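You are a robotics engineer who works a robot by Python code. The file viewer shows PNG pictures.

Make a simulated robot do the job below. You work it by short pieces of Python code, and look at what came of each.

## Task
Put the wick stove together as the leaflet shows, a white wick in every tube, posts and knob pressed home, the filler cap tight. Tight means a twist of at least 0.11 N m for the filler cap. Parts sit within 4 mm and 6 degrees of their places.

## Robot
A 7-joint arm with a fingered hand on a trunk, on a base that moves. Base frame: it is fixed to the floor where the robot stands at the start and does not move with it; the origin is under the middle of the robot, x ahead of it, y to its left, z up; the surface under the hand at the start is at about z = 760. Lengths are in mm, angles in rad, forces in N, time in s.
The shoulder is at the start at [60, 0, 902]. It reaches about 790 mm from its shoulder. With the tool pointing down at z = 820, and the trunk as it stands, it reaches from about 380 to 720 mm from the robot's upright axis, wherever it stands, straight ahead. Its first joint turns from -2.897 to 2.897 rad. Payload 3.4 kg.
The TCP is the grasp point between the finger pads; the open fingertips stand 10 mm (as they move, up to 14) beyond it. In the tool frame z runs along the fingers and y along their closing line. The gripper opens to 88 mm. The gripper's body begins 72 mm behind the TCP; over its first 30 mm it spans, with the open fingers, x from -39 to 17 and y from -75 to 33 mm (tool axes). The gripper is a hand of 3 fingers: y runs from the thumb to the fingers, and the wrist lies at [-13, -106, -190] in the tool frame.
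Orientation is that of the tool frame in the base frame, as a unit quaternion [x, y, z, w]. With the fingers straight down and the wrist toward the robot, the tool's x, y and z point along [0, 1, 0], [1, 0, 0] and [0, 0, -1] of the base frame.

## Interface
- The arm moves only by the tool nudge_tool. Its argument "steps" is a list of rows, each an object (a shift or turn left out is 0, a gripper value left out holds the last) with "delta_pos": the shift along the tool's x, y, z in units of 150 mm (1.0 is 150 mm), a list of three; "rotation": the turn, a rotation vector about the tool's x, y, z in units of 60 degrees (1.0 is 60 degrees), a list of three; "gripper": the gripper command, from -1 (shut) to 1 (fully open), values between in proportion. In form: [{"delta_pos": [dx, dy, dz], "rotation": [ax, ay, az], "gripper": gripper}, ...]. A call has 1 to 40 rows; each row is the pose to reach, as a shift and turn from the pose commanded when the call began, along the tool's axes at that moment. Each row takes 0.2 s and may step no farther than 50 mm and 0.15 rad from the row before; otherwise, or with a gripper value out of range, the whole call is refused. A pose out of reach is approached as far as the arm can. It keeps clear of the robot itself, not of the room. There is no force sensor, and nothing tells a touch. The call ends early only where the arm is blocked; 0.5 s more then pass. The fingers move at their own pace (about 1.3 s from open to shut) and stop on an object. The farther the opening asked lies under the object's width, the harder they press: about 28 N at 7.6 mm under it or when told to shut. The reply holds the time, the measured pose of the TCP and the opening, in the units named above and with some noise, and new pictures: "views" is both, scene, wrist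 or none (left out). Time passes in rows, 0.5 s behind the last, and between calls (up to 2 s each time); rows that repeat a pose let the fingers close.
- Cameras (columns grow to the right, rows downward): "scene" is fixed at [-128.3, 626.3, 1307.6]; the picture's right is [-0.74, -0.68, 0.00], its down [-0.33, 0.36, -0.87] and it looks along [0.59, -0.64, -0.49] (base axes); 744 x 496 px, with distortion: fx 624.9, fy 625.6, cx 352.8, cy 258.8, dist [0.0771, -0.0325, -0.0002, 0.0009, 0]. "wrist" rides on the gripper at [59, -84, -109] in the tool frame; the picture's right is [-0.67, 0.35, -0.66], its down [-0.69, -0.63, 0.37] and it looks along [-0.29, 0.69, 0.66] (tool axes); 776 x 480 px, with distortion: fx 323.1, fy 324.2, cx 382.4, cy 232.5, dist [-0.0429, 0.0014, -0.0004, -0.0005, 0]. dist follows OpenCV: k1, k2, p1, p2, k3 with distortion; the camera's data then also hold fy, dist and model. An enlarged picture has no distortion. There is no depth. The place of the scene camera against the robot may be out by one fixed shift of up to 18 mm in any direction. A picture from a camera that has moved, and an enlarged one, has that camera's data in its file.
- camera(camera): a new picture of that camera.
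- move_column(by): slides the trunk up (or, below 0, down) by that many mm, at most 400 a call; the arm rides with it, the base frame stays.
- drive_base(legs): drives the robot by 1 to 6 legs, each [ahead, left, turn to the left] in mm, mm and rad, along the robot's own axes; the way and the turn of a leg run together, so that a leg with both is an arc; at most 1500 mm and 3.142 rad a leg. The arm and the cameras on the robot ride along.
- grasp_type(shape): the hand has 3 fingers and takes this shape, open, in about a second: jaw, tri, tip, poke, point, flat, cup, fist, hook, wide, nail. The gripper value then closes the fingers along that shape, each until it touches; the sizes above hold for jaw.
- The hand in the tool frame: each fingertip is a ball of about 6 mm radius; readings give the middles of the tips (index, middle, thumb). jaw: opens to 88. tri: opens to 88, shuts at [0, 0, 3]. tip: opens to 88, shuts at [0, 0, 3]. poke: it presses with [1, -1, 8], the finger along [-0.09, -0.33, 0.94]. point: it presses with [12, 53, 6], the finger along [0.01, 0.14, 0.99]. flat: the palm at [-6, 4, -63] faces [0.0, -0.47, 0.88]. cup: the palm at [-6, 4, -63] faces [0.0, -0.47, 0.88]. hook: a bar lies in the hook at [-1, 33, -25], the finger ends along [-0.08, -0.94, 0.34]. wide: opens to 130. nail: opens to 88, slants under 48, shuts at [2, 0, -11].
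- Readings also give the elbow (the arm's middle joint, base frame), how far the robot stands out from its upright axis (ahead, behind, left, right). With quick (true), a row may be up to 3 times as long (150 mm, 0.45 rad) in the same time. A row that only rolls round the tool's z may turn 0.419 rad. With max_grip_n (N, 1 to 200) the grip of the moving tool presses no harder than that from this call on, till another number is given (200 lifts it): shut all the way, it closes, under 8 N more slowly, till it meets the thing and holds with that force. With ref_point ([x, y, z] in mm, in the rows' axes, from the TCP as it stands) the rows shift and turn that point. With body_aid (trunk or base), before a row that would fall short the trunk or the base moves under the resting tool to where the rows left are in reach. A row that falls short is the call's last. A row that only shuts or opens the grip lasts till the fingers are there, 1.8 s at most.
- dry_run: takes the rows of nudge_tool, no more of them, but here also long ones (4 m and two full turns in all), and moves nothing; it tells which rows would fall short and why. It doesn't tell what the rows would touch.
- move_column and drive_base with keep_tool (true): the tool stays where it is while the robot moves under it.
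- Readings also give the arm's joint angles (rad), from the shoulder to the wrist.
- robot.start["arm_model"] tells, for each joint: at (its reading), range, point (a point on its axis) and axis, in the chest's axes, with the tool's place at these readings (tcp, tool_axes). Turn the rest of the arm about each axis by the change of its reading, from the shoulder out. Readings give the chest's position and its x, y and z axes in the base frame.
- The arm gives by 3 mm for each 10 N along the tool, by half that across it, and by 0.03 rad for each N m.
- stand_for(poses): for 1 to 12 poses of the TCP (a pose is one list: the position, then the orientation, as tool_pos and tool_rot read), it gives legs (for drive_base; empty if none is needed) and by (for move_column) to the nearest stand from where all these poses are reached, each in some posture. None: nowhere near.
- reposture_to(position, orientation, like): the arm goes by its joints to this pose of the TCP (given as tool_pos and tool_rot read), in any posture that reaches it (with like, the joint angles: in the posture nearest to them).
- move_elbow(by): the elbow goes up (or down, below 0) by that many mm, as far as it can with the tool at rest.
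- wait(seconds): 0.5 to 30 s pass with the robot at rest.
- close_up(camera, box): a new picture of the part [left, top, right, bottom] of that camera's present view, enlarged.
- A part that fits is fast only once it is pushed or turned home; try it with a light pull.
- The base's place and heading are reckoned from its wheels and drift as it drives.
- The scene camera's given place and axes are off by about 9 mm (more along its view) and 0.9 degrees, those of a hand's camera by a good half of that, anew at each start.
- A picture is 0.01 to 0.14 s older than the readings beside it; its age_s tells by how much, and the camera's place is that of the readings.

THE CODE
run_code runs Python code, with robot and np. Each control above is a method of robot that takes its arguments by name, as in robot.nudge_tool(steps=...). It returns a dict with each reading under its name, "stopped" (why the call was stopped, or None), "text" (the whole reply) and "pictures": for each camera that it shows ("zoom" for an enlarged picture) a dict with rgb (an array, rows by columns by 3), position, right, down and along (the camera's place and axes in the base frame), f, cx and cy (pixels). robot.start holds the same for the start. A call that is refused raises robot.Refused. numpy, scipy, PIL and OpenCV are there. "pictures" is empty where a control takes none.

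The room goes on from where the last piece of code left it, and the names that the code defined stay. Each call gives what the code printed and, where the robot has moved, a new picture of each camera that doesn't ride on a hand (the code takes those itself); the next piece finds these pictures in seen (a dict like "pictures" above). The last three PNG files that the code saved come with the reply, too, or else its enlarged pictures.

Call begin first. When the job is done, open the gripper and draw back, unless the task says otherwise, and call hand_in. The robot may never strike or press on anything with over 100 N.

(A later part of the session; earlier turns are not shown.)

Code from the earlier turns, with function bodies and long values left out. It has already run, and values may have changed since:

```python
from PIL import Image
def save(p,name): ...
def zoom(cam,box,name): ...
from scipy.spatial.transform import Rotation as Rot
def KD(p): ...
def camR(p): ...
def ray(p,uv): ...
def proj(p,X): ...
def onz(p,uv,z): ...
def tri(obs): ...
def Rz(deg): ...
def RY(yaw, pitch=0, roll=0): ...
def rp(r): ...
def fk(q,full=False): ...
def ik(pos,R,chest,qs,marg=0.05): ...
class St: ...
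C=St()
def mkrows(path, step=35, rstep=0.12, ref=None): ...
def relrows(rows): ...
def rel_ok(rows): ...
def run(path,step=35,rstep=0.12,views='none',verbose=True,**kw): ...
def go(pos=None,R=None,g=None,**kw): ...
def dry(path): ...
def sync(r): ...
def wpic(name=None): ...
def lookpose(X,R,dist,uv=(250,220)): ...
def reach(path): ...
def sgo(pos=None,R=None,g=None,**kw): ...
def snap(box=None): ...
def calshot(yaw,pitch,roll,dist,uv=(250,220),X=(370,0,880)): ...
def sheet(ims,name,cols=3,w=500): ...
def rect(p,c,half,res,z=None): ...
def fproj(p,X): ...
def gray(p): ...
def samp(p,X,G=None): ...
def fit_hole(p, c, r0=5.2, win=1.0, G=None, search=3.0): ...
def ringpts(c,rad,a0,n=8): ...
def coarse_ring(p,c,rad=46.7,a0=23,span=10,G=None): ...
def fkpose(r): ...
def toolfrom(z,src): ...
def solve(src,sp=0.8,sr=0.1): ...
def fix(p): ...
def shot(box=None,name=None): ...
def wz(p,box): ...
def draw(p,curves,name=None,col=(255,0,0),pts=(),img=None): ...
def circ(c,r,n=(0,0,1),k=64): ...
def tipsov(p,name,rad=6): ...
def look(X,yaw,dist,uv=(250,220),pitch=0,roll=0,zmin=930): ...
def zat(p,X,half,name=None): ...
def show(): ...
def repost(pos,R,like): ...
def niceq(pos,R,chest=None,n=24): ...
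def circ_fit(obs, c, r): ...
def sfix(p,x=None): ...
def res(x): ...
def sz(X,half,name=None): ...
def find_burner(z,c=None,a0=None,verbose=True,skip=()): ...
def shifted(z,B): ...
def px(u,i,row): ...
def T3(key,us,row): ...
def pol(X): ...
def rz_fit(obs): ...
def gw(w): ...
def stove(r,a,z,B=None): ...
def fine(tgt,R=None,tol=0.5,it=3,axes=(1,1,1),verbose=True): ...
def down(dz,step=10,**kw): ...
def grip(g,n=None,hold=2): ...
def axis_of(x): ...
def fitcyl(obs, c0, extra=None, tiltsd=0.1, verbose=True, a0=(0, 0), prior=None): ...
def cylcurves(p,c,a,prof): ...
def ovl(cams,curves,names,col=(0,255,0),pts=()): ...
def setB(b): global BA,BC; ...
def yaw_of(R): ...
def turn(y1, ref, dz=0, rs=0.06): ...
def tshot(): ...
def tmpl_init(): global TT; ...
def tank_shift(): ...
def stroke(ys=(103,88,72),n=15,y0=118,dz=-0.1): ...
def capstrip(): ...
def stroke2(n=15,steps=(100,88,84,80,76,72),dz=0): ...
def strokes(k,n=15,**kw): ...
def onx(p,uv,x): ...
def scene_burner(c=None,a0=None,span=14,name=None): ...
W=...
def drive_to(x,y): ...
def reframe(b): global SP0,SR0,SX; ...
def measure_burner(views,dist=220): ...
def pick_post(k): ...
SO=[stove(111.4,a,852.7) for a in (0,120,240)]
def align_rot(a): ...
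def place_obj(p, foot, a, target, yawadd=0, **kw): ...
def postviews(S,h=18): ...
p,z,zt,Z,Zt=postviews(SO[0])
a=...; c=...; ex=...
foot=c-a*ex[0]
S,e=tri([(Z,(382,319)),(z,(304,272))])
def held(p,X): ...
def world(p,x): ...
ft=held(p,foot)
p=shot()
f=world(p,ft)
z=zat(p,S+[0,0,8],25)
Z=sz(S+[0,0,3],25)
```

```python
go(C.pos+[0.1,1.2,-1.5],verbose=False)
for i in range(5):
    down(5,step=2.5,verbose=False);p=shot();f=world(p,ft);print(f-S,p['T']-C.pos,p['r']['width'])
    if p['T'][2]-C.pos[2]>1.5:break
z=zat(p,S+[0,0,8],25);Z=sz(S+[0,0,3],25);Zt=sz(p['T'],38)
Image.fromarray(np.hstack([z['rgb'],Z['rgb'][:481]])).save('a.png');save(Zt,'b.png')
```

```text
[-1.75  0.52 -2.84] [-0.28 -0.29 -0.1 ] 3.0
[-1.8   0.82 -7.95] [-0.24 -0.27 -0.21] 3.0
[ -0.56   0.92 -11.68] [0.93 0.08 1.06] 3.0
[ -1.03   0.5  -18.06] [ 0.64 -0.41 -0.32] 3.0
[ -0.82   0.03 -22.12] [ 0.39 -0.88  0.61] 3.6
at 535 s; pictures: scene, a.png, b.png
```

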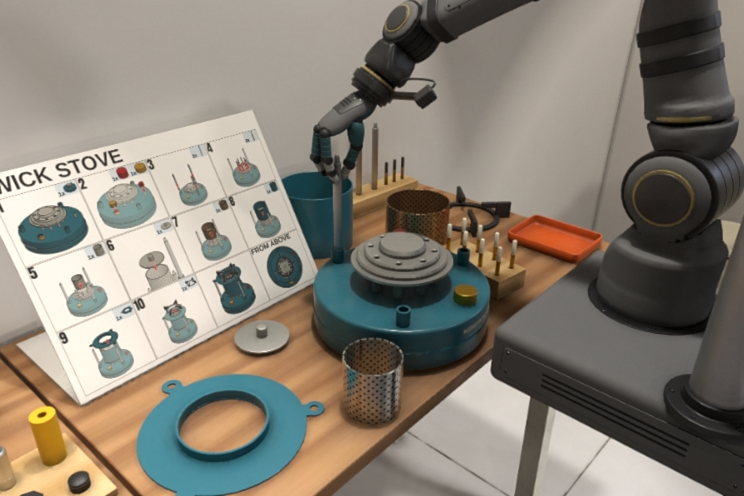

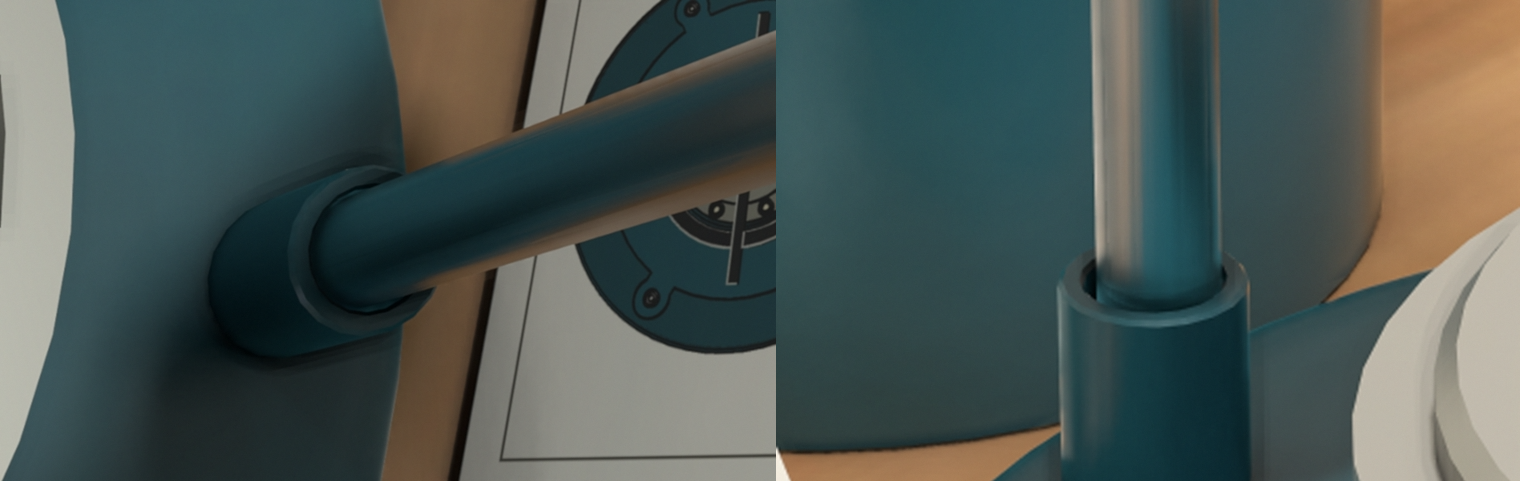

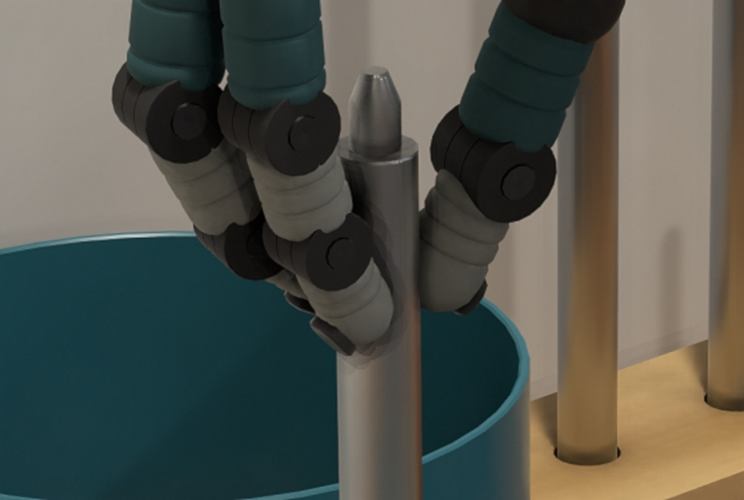

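```python
TP=world(p,ft)+[0,0,174]
def tipcrop(X):
    Z=sz(X-[0,0,10],20);return Z
ims=[];Zk=tipcrop(TP);ims.append(Zk['rgb'][:,250:500])
for i in range(3):
    down(2.5,step=1.3,verbose=False);p=shot();f=world(p,ft);print(f-S,p['T']-C.pos,p['r']['width'],p['r']['fingertips']);ims.append(tipcrop(TP)['rgb'][:,250:500])
Image.fromarray(np.hstack(ims)).save('a.png');print(fproj(Zk,TP),fproj(Zk,TP+[0,0,1]))
```

```text
[ -0.26   1.29 -25.01] [0.76 0.2  0.22] 3.2 [[7.0, 5.0, 3.5], [-6.8, 6.4, 2.9], [-0.9, -11.1, 2.5]]
[  0.41   1.1  -24.24] [1.46 0.04 3.5 ] 3.6 [[6.5, 5.2, 2.7], [-7.2, 5.8, 2.5], [-0.9, -11.1, 2.5]]
[  0.26   1.19 -24.89] [0.87 0.27 5.34] 3.9 [[6.5, 5.2, 2.7], [-9.1, 6.1, 3.3], [-0.9, -11.1, 2.5]]
[[379.78 154.54]] [[379.64 144.21]]
at 539 s; pictures: scene, a.png
```

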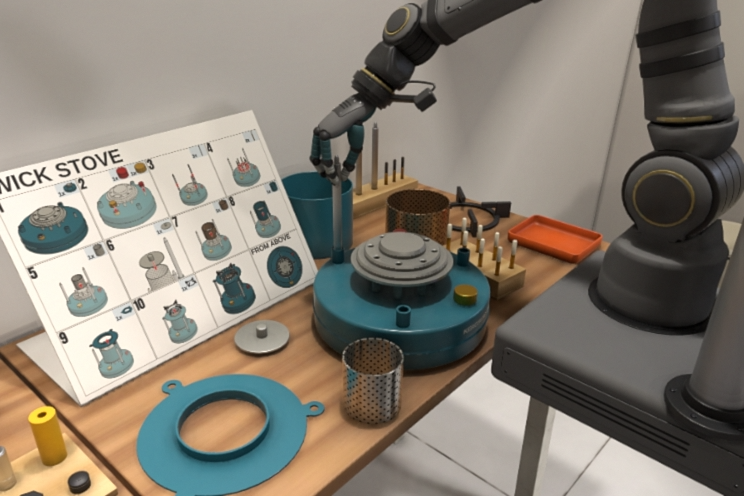

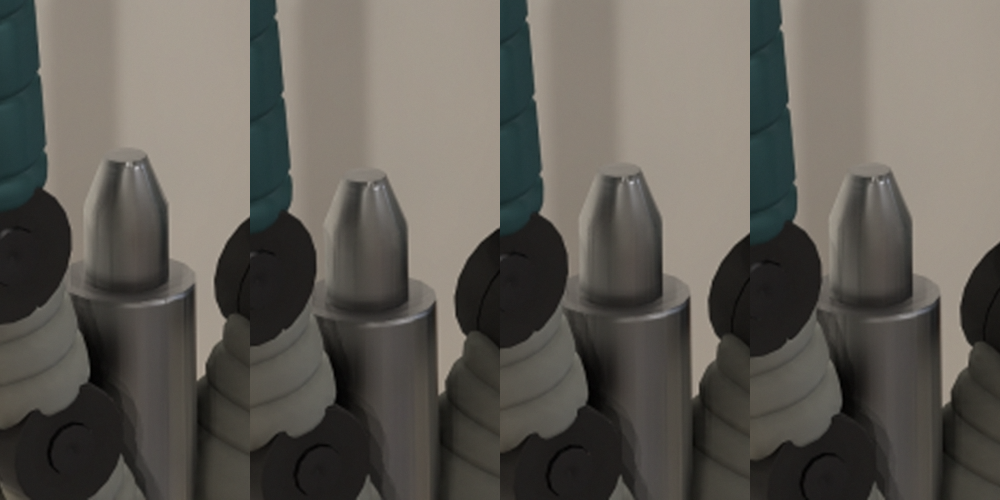

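```python
ims=[]
for dz in (-3,7,2.5,2):
    go(C.pos+[0,0,dz],step=2,verbose=False);p=shot();f=world(p,ft);print(dz,f-S,p['T']-C.pos,p['r']['width']);ims.append(tipcrop(TP)['rgb'][:,250:500])
Image.fromarray(np.hstack(ims)).save('a.png')
```

```text
-3 [  0.04   1.27 -26.17] [0.29 0.09 7.06] 4.3
7 [ -1.41   0.35 -24.66] [-0.09 -0.6   1.57] 3.8
2.5 [ -0.96   0.68 -24.03] [ 0.54 -0.21 -0.29] 3.7
2 [ -0.64   0.67 -22.93] [ 0.92 -0.49 -1.19] 3.3
at 544 s; pictures: scene, a.png
```

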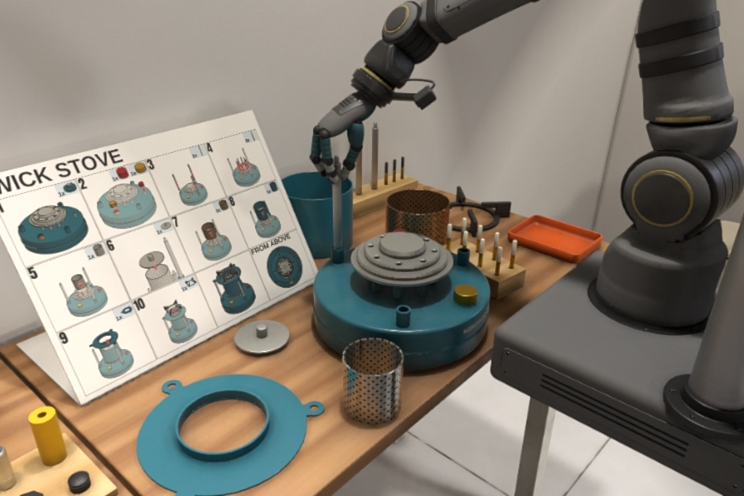

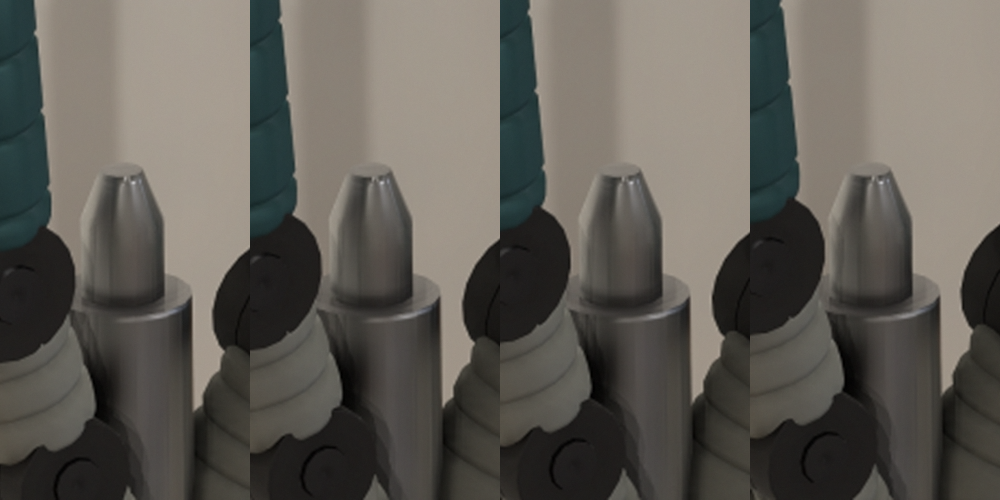

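```python
go(C.pos+[0,0,-1],verbose=False);grip(gw(34));go(C.pos+[0,0,70],step=15)
sgo((500,-150,1050),RY(10));q=niceq((620,-250,1010),RY(0));repost((620,-250,1010),RY(0),q)
p=pick_post('post1');z=zat(p,p['T'],35);Z=sz(p['T'],40);Image.fromarray(np.hstack([z['rgb'],Z['rgb'][:481]])).save('a.png')
c,a,ex=fitcyl([],W['post1']) if False else (None,None,None)
draw(z,[np.array([W['post1'],W['post1']-[0,0,138]])],'b.png');
```

```text
grip w 32.0 [[6.8, 22.0, 3.8], [-6.7, 23.0, 4.1], [0.0, -24.2, 3.8]]
t 548.2 pos [ 468.7   20.  1045.4] err [-0.77  0.59 -0.2 ] rerr [-0.09 -0.1  -0.05] w 32.0 q [ 0.04  0.09  0.2   1.74  0.63  0.95 -1.28] elb [ 118. -132. 1280.] chest 1021.9
t 550.5 pos [ 499.7 -149.6 1050.1] err [-0.3  0.4  0.1] rerr [ 0.1  -0.24 -0.02] w 32.0 q [ 0.18 -0.01  0.05  1.83  0.28  0.72 -0.46] elb [  98. -142. 1284.] chest 1021.9
t 552.1 pos [ 620.2 -250.3 1011.1] err [ 0.2 -0.3  1.1] rerr [ 0.   -0.16  0.24] w 32.0 q [ 0.29  0.53  0.04  1.25  0.22  0.75 -0.39] elb [ 212. -183. 1232.] chest 1022.0
t 553.4 pos [ 689.9 -265.   964.8] err [ 0.74  2.25 -0.2 ] rerr [ 0.   -0.16  0.24] w 30.9 q [ 0.27  0.93  0.02  0.74  0.19  0.85 -0.35] elb [ 282. -200. 1150.] chest 1022.0
fine 2 T [ 688.41 -268.27  908.68] e [ 0.75  1.02 -0.68] off [ 0.94 -0.66  0.39] tilt [ 0.05 -0.21  0.14]
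at 559 s; pictures: scene, a.png, b.png
```

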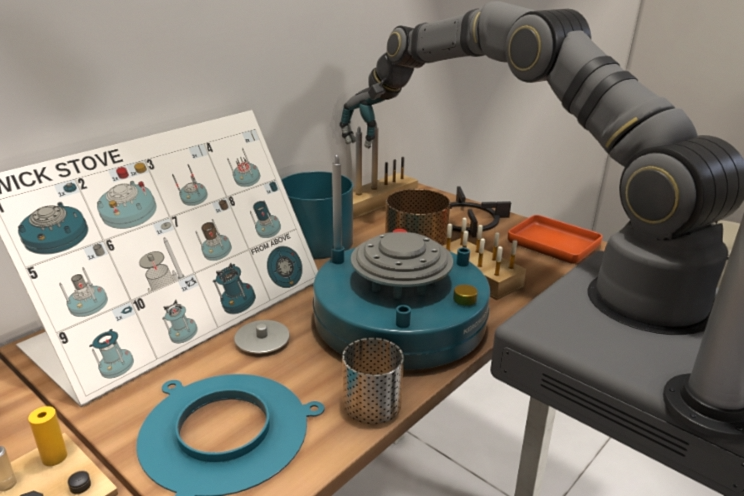

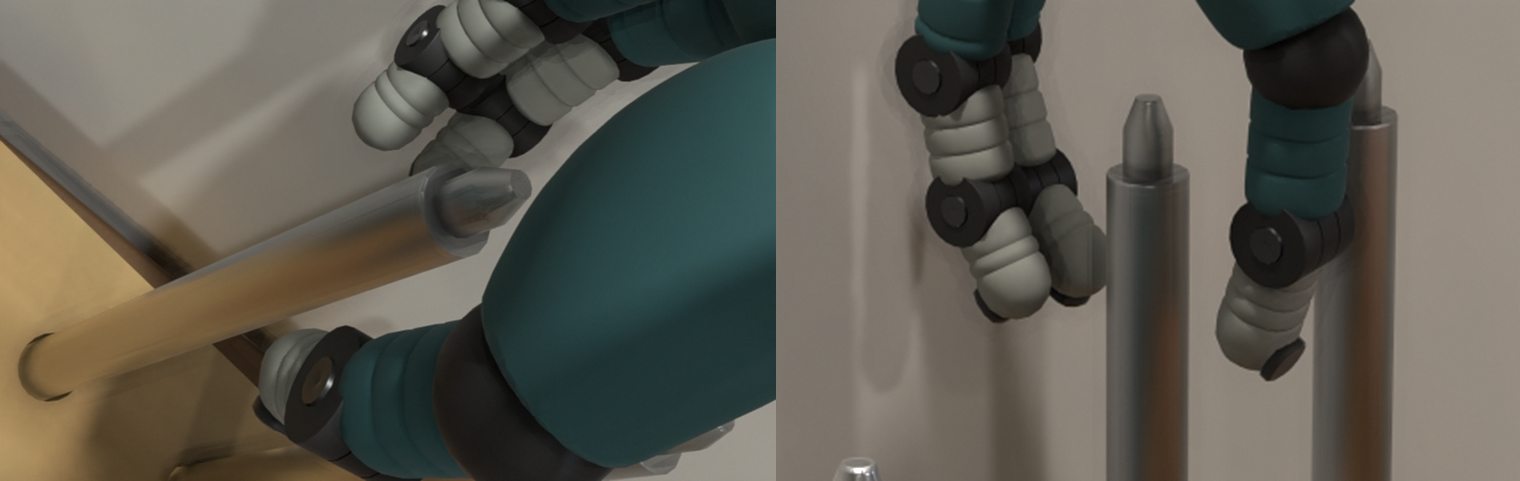

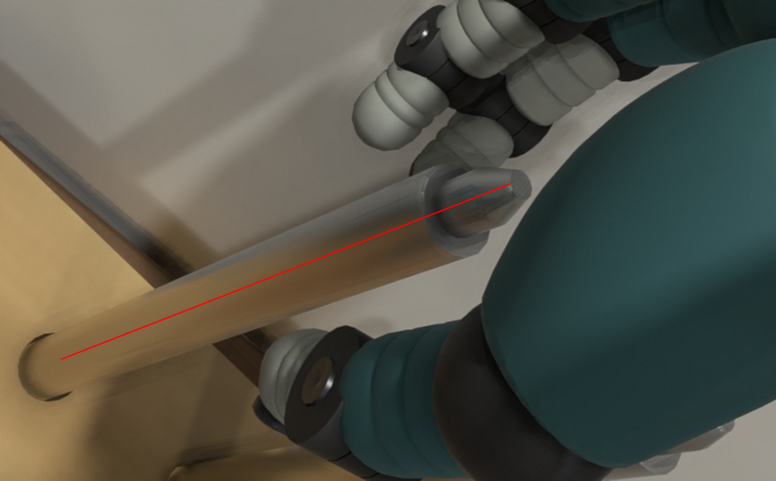

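```python
go(C.pos+[0.3,0.7,0],verbose=False)
def lift_post():
    grip(-1,12);go(C.pos+[-0.5,0,15],step=4,verbose=False);go(C.pos+[0,0,40],step=7)
    y=C.pos[1];sgo((630,y,1000),step=20);sgo((590,y,1075),step=20);sgo((470,-150,1075),RY(20),step=25)
lift_post()
sgo((370,-40,1075),RY(60),step=25);sgo(SO[1]+[0,0,222],RY(70),step=25);sgo(SO[1]+[0,0,168],step=15)
p,z,zt,Z,Zt=postviews(SO[1],22)
```

```text
grip w 2.4 [[6.9, 6.8, 3.9], [-7.3, 5.5, 2.5], [-0.4, -11.4, 2.1]]
t 564.1 pos [ 687.2 -267.5  963.9] err [-0.07 -0.59  0.61] rerr [ 0.   -0.16  0.24] w 0.2 q [ 0.28  0.92  0.02  0.76  0.19  0.84 -0.35] elb [ 277. -199. 1153.] chest 1022.0
t 565.5 pos [ 630.4 -268.9  999.3] err [ 0.4  -1.99 -0.7 ] rerr [ 0.   -0.16  0.24] w 0.2 q [ 0.33  0.59  0.05  1.18  0.22  0.75 -0.42] elb [ 228. -194. 1218.] chest 1022.0
t 567.1 pos [ 590.  -267.7 1073.7] err [ 0.   -0.79 -1.3 ] rerr [ 0.   -0.16  0.24] w 0.2 q [ 0.36  0.41  0.05  1.22  0.23  0.9  -0.41] elb [ 186. -185. 1245.] chest 1022.0
t 569.1 pos [ 468.3 -150.7 1074.4] err [-1.7 -0.7 -0.6] rerr [ 0.03 -0.16 -0.05] w 0.2 q [ 0.35 -0.1   0.14  1.85  0.45  0.87 -0.75] elb [  67. -134. 1287.] chest 1022.0
t 570.9 pos [ 368.9  -42.1 1074.1] err [-1.1 -2.1 -0.9] rerr [-0.09 -0.33 -0.02] w 0.2 q [ 0.16 -0.31  0.13  2.04  0.67  1.15 -1.28] elb [  15. -124. 1281.] chest 1022.2
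t 572.8 pos [ 289.    82.3 1074.4] err [-0.07 -0.09 -0.3 ] rerr [-0.09  0.13 -0.15] w 1.2 q [ 0.03 -0.48  0.4   2.13  0.74  1.1  -1.08] elb [ -32. -123. 1270.] chest 1021.9
t 574.7 pos [ 290.    83.1 1020.7] err [ 0.93  0.71 -0.  ] rerr [0.04 0.23 0.19] w 2.2 q [-0.01 -0.44  0.4   2.28  0.8   0.94 -1.19] elb [ -26. -124. 1271.] chest 1021.9
[ 290.81   81.94 1021.98] [[8.9, 5.7, 3.8], [-8.4, 5.2, 4.1], [-1.2, -11.1, 3.5]] 0.4
at 575 s; pictures: scene, a.png, b.png
```

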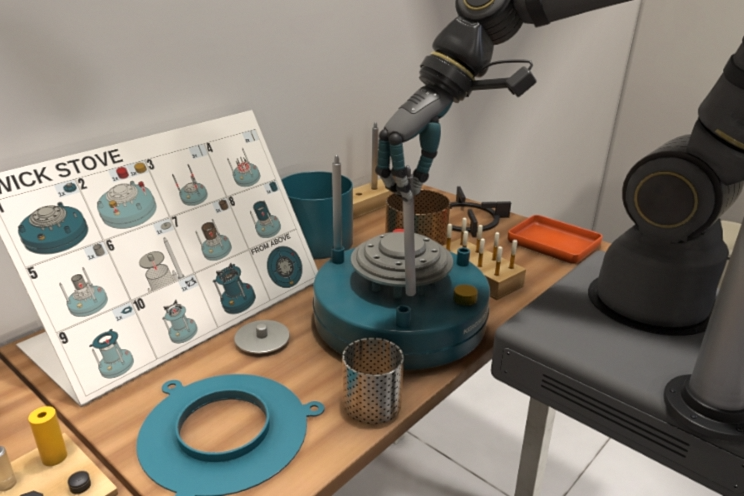

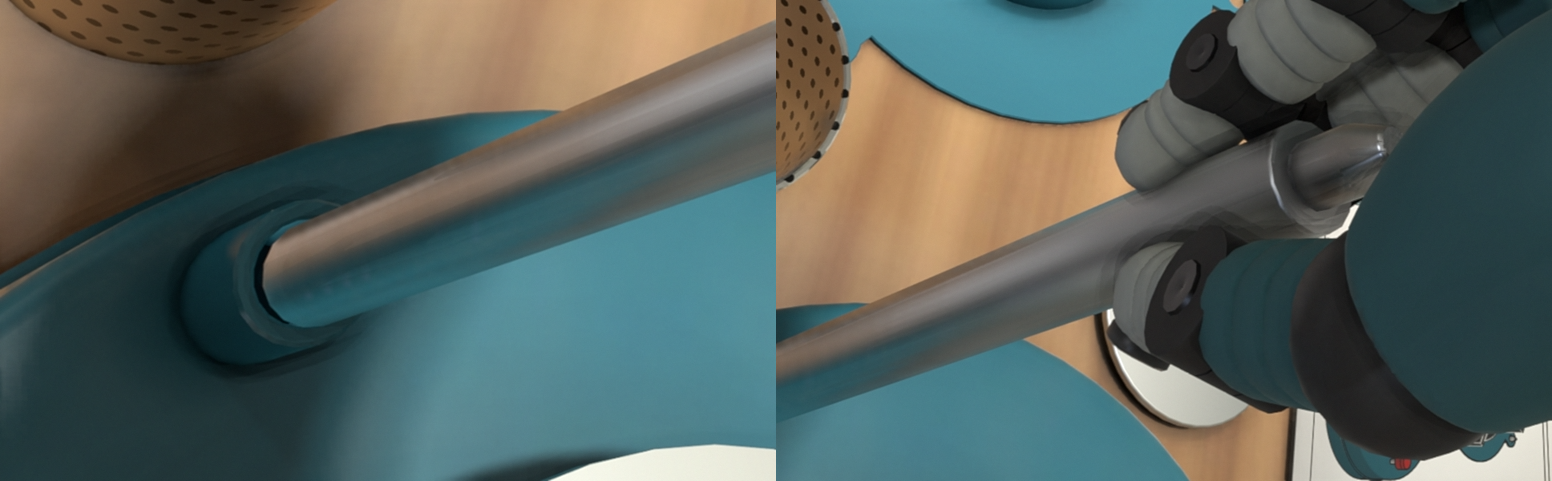

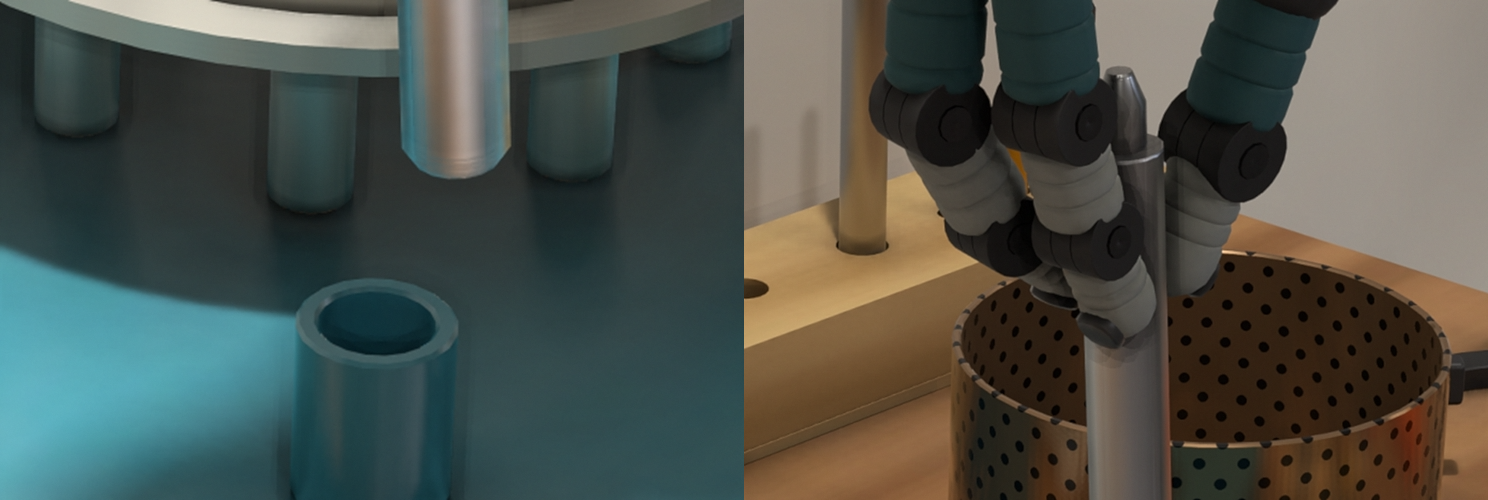

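```python
c,a,ex=fitcyl([(Zt,'p',0,0,[(376,71)]),(Zt,'s',0,6.4,[(420,170),(342,480),(426,480)]),(Z,'s',0,6.4,[(398,20),(508,20),(401,140),(510,140)]),(Z,'c','L',4.9,[(456,179)]),
 (z,'s',0,6.4,[(330,211),(400,303),(740,37),(740,185)]),(zt,'s',0,6.4,[(10,340),(10,416),(330,200),(320,312)])],p['T']+[0,0,28],{'L':174})
foot=c-a*ex[0]
S=onz(Z,(378,321),852.7);print('socket',S,SO[1],fproj(z,S),'foot',foot,'diff',S-foot)
ft=held(p,foot);place_obj(p,foot,a,S+[0,0,8],step=5,rstep=0.04)
p,z,zt,Z,Zt=postviews(S,8)
```

```text
top [ 290.81   81.94 1049.98] tilt deg [ 0. -0.] {'L': np.float64(174.02)} rms mm 3.43 max 9.74
socket [290.01  80.23 852.7 ] [289.07  82.39 852.7 ] [[308.34 289.46]] foot [290.81  81.94 875.97] diff [ -0.8   -1.72 -23.27]
t 576.5 pos [ 287.8   81.6 1005.3] err [-0.47  0.93 -0.13] rerr [-0.07  0.25  0.19] w 0.2 q [-0.02 -0.43  0.4   2.33  0.82  0.9  -1.23] elb [ -20. -126. 1270.] chest 1021.9
[ 288.82   80.99 1006.19] [[9.5, 7.0, 4.0], [-7.4, 6.2, 3.8], [0.7, -10.2, 3.1]] 0.4
at 577 s; pictures: scene, a.png, b.png
```

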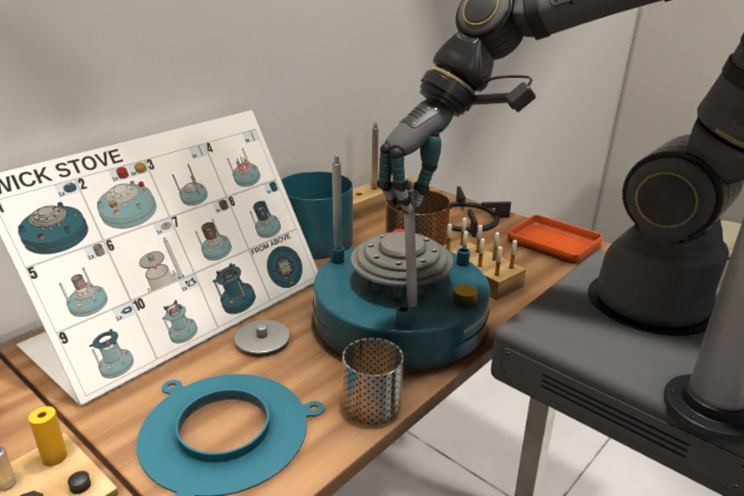

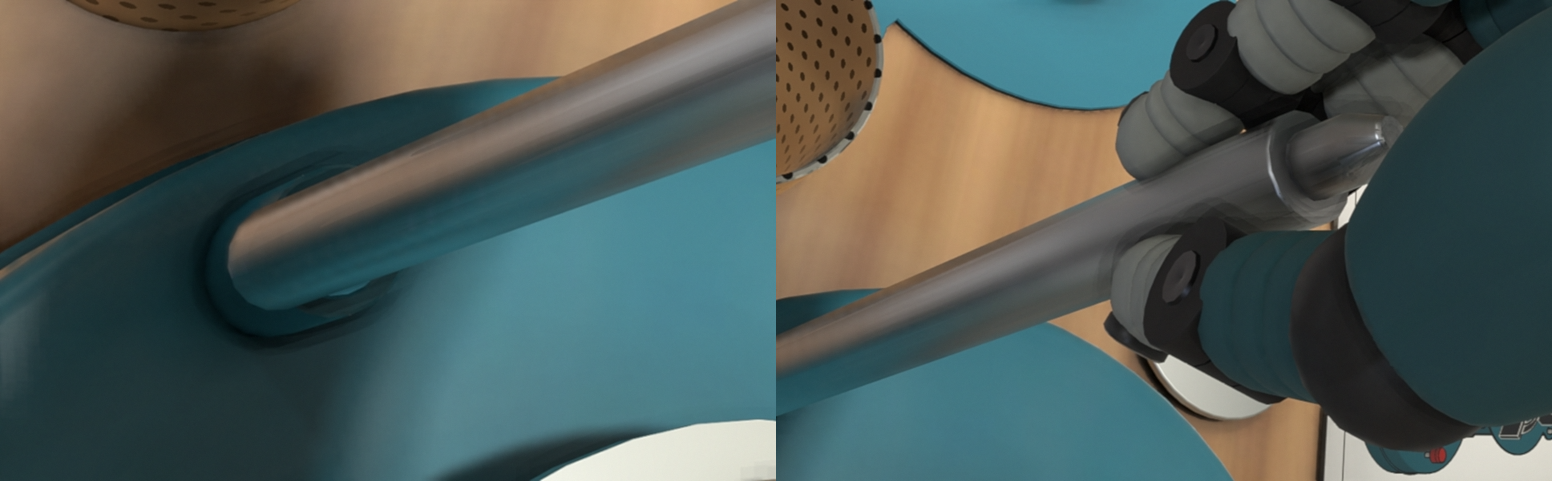

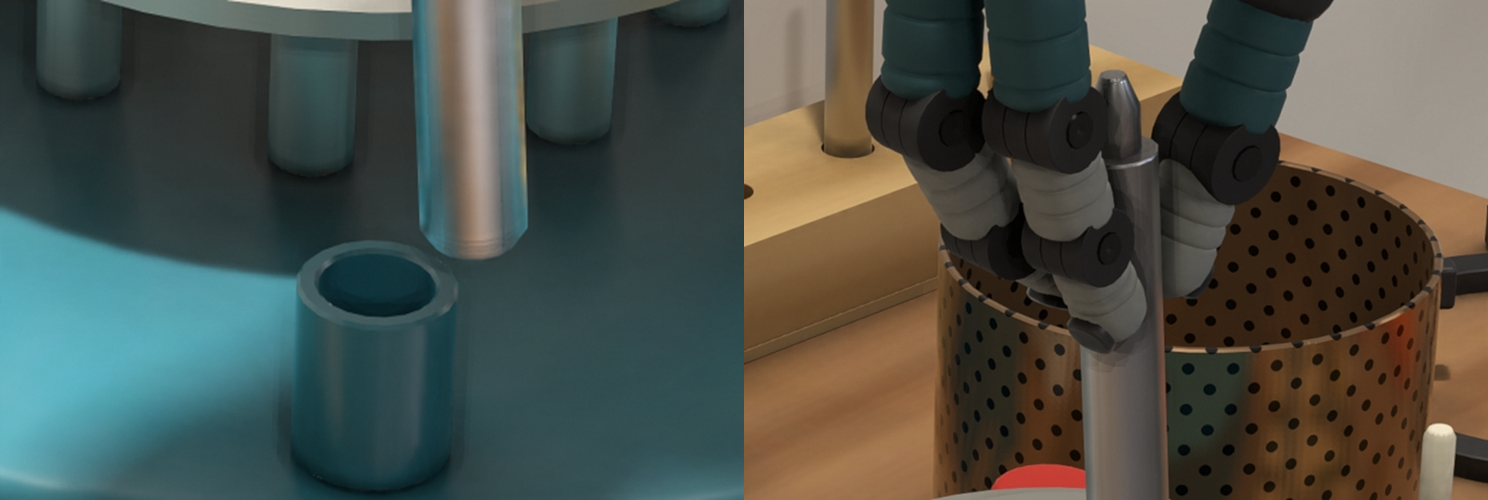

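```python
def mids(obs):
    out=[]
    for cam,k,h,r,us in obs:
        if k=='s':
            if len(us)>=2:out.append((cam,'m',0,0,[tuple((np.array(us[i])+np.array(us[i+1]))/2) for i in range(0,len(us)-1,2)]))
        elif k in 'pm':out.append((cam,k,h,r,us))
    return out
def fitrod(obs,c0,extra,**kw):
    c,a,_=fitcyl(mids(obs),c0,verbose=False,tiltsd=1)
    return fitcyl(obs,c,extra,a0=a[:2]/a[2],tiltsd=1,**kw)
c,a,ex=fitrod([(Zt,'p',0,0,[(369,74)]),(Zt,'s',0,6.4,[(339,480),(423,480)]),(Z,'s',0,6.4,[(413,20),(522,20),(419,220),(527,220)]),(Z,'c','L',4.9,[(474,259)]),
 (z,'s',0,6.4,[(300,192),(360,287),(700,21),(740,152)]),(zt,'s',0,6.4,[(10,336),(10,410),(330,195),(320,307)])],p['T']+[0,0,28],{'L':174})
foot=c-a*ex[0];print('foot',foot)
Sx_=onz(Z,(378,283),852.7);d=ray(Z,(378,283))[1][:2];n=np.array([-d[1],d[0]])/np.linalg.norm(d)
S=SO[1].copy();S[:2]+=n*((Sx_-S)[:2]@n);print(S,SO[1])
draw(z,[circ(S,10),circ(S-[0,0,22],10),circ(foot,4.9,a),circ(foot+a*3,6.4,a)],'a.png',(0,255,0));
```

```text
top [ 289.92   83.58 1035.98] tilt deg [3.6  2.41] {'L': np.float64(174.09)} rms mm 0.21 max 0.65
foot [279.01  76.26 862.39]
[288.61  82.03 852.7 ] [289.07  82.39 852.7 ]
at 577 s; pictures: a.png
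```

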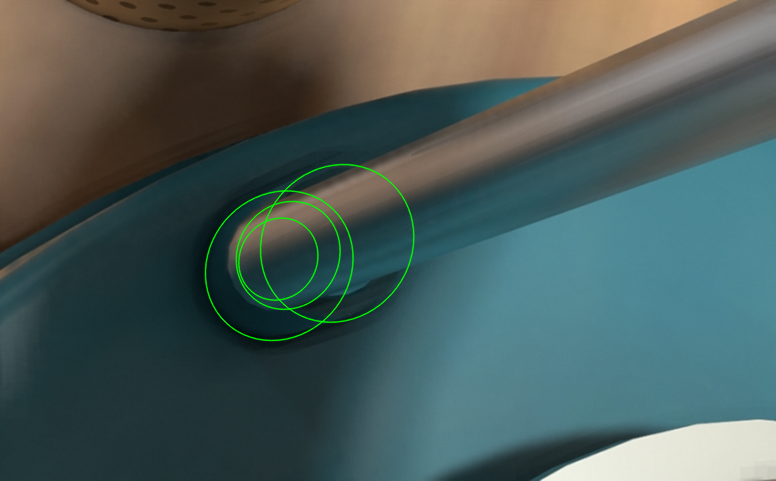

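```python
ft=held(p,foot);place_obj(p,foot,a,S+[0,0,9],step=5,rstep=0.03)
p,z,zt,Z,Zt=postviews(S,8)
f=world(p,ft);print(f-S)
draw(z,[circ(S,10),circ(S-[0,0,22],10),circ(f+[0,0,2],6.4)],'c.png',(0,255,0));
```

```text
t 578.1 pos [ 289.1   80.7 1005.6] err [0.26 0.32 0.45] rerr [-0.11  0.16  0.06] w 0.2 q [-0.05 -0.47  0.36  2.39  0.89  0.84 -1.32] elb [ -33. -130. 1272.] chest 1021.9
[ 288.95   80.27 1006.37] [[9.5, 7.0, 4.0], [-7.4, 4.4, 3.9], [0.7, -10.2, 3.1]] 0.2
[-0.5  -0.47  9.47]
at 579 s; pictures: scene, a.png, b.png, c.png
```

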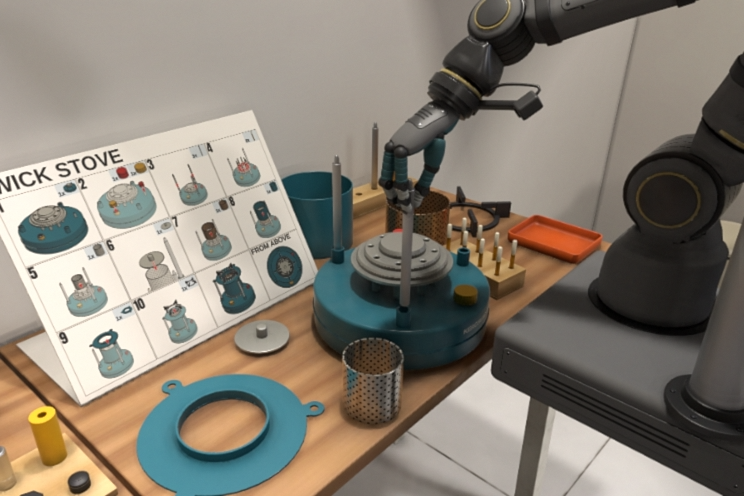

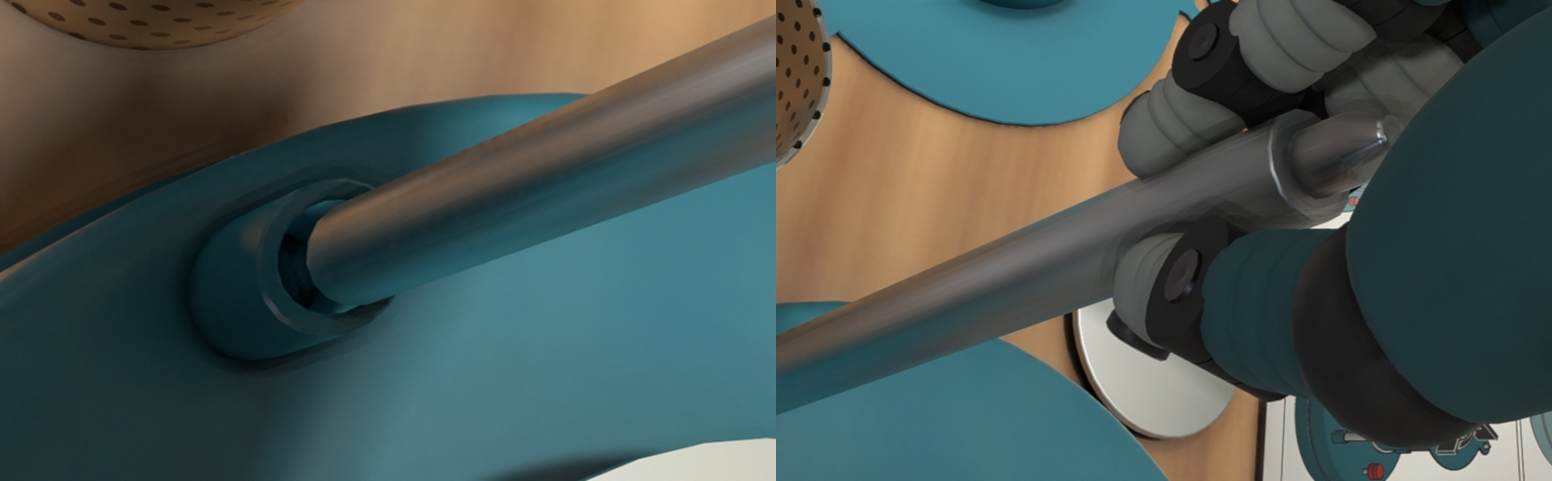

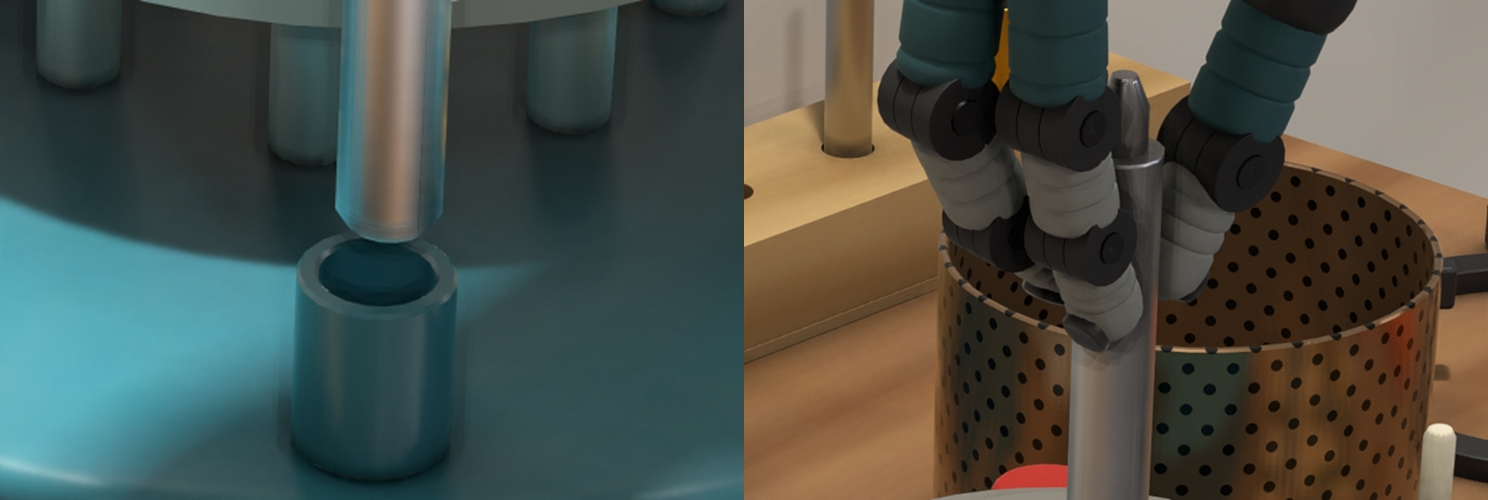

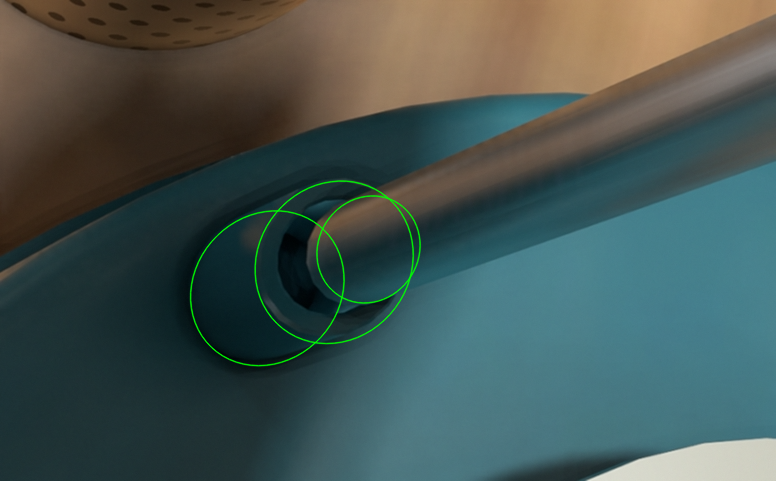

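```python
def seat_post(S,ft,corr):
    go(C.pos+[corr[0],corr[1],-4],step=2,verbose=False);p=shot();z0=p['T'][2]-C.pos[2];print(world(p,ft)-S)
    Z=sz(S+[0,0,3],25);z=zat(p,S+[0,0,8],25);Image.fromarray(np.hstack([z['rgb'],Z['rgb'][:481]])).save('a.png')
    for i in range(8):
        down(5 if i<5 else 3,step=2.5,verbose=False);p=shot();f=world(p,ft)-S;o=p['T']-C.pos;print(f,o,p['r']['width'])
        if o[2]-z0>2.2 and f[2]>-18:print('early resistance');return p
        if o[2]-z0>4.5:break
    return p
p=seat_post(S,ft,(0.95,0.65))
TP=S+[0,0,150.5];save(tipcrop(TP),'b.png')
```

```text
[-0.06  0.57  4.98]
[ 1.04  0.97 -0.46] [0.79 0.62 0.3 ] 0.2
[ 0.93  0.45 -5.78] [ 0.65  0.19 -0.02] 0.3
[-0.41  0.64 -9.51] [-0.66  0.29  1.24] 0.3
[  1.32   1.22 -15.15] [0.96 0.87 0.6 ] 0.3
[  0.35   0.62 -20.54] [0.14 0.43 0.21] 0.3
[  1.54   0.48 -21.91] [ 1.05 -0.07  1.84] 0.5
[  0.33   0.52 -24.02] [ 0.03 -0.02  2.73] 1.7
[  0.84  -0.83 -24.34] [ 0.4  -1.62  5.4 ] 1.9
at 591 s; pictures: scene, a.png, b.png
```

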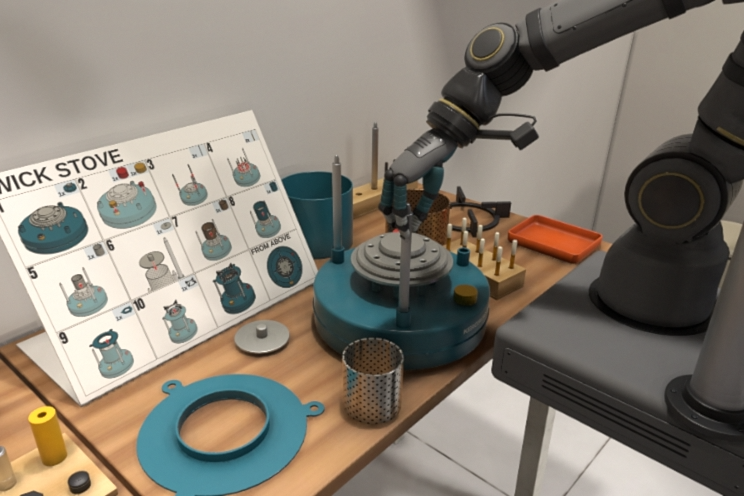

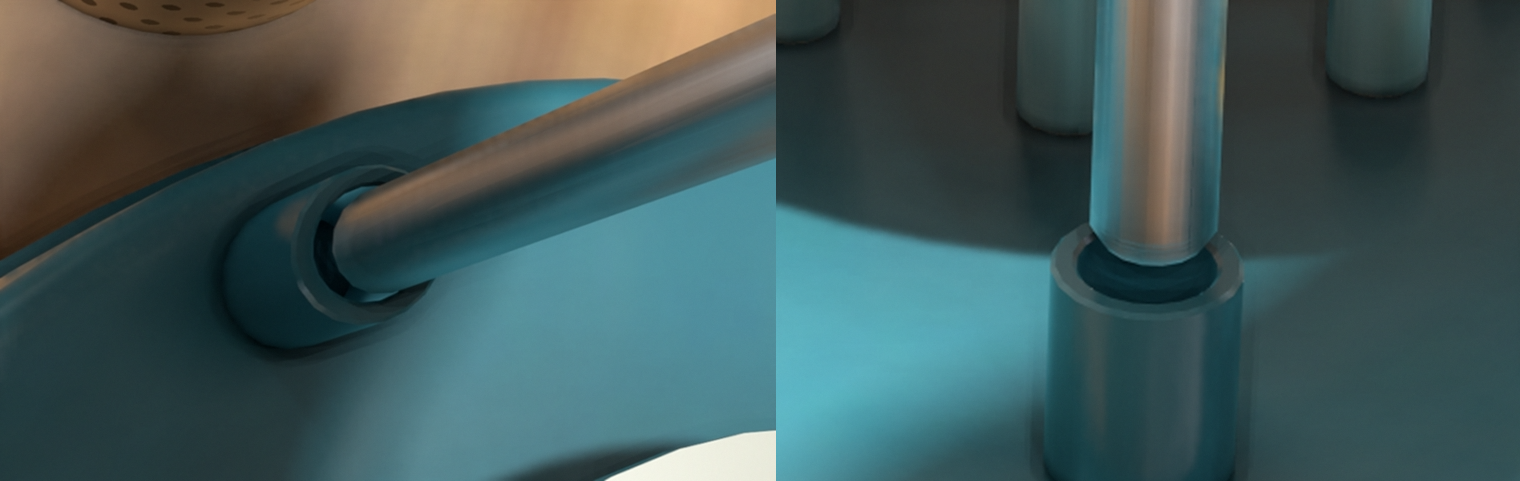

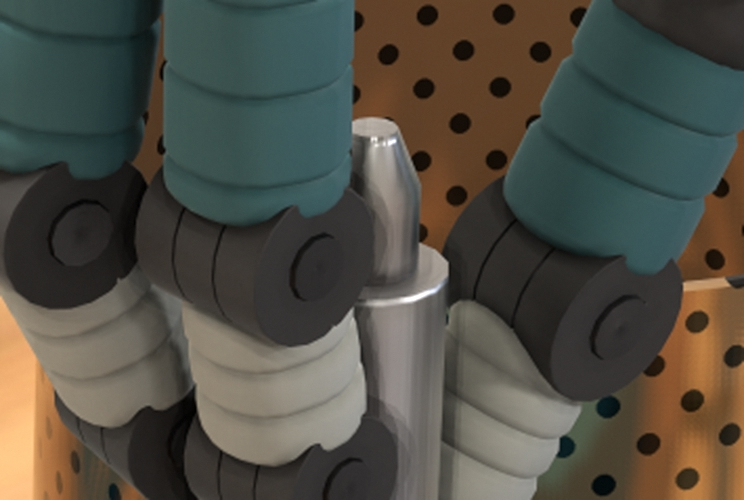

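```python
def pulltest(S,ft):
    TP=S+[0,0,150.5];ims=[tipcrop(TP)['rgb'][:,250:500]]
    for dz in (-3,7,3,2.5):
        go(C.pos+[0,0,dz],step=2,verbose=False);p=shot();f=world(p,ft);print(dz,f-S,p['T']-C.pos,p['r']['width']);Z=tipcrop(TP);ims.append(Z['rgb'][:,250:500])
    Image.fromarray(np.hstack(ims)).save('a.png');print(fproj(Z,TP)-[250,0])
pulltest(S,ft)
```

```text
-3 [  0.63  -0.   -25.59] [-0.16 -0.85  7.16] 2.4
7 [ -0.06  -0.3  -24.1 ] [-0.06 -0.88  1.65] 2.0
3 [ -0.15  -0.3  -23.73] [-0.29 -0.61 -0.97] 1.6
2.5 [  1.02   1.39 -20.18] [0.61 0.8  0.07] 0.2
[[135.75 147.06]]
at 596 s; pictures: scene, a.png
```

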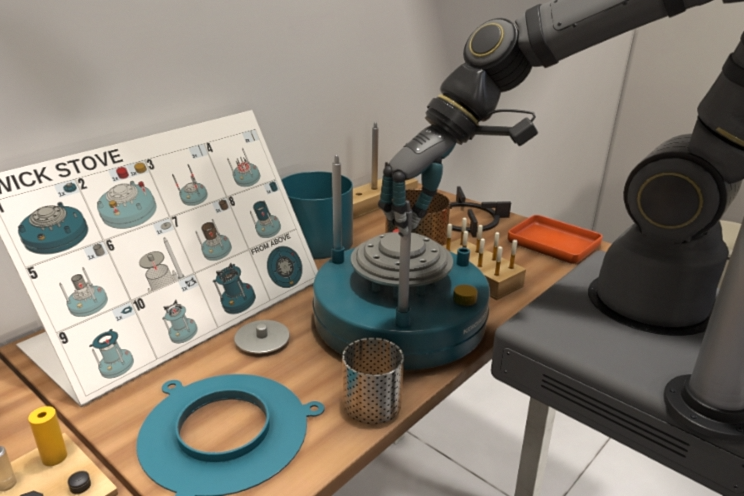

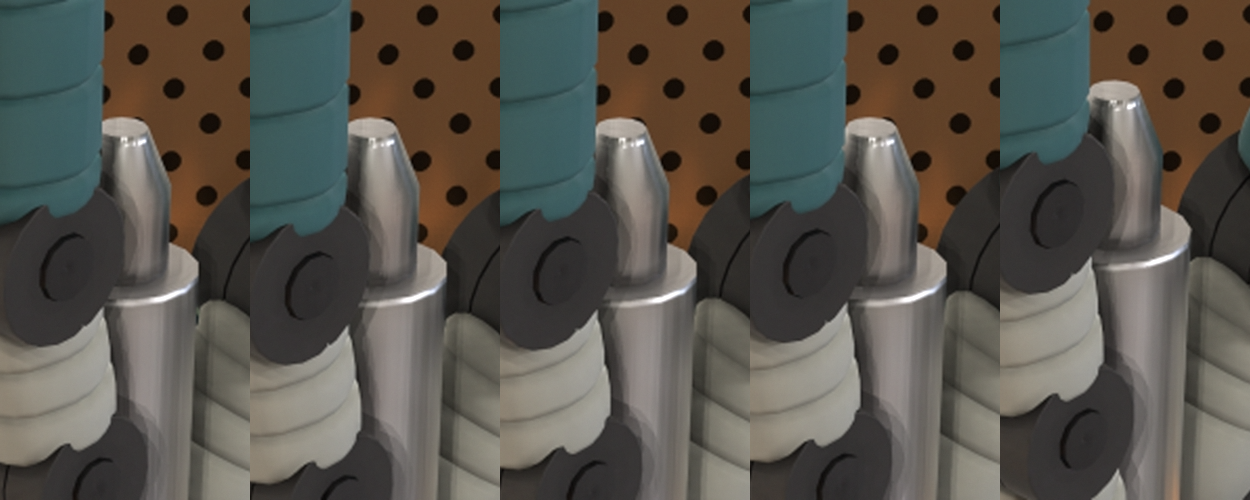

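```python
def press_check(S,ft,seq):
    TP=S+[0,0,150.5];ims=[]
    for dz in seq:
        go(C.pos+[0,0,dz],step=2,verbose=False);p=shot();f=world(p,ft);print(dz,f-S,p['T']-C.pos,p['r']['width']);Z=tipcrop(TP);ims.append(Z['rgb'][:,250:500])
    Image.fromarray(np.hstack(ims)).save('a.png')
press_check(S,ft,(-5,-4,-3,7,2.5))
```

```text
-5 [  0.74  -0.48 -24.51] [ 0.45 -1.18  0.74] 0.4
-4 [  1.93   0.74 -25.31] [1.5  0.08 3.94] 0.6
-3 [  1.7    0.05 -26.6 ] [ 0.77 -1.14  5.64] 0.3
7 [  0.53   1.41 -24.67] [-0.07  0.62  0.59] 1.1
2.5 [  1.11   0.75 -24.58] [ 0.6   0.01 -1.83] 0.9
at 603 s; pictures: scene, a.png
```

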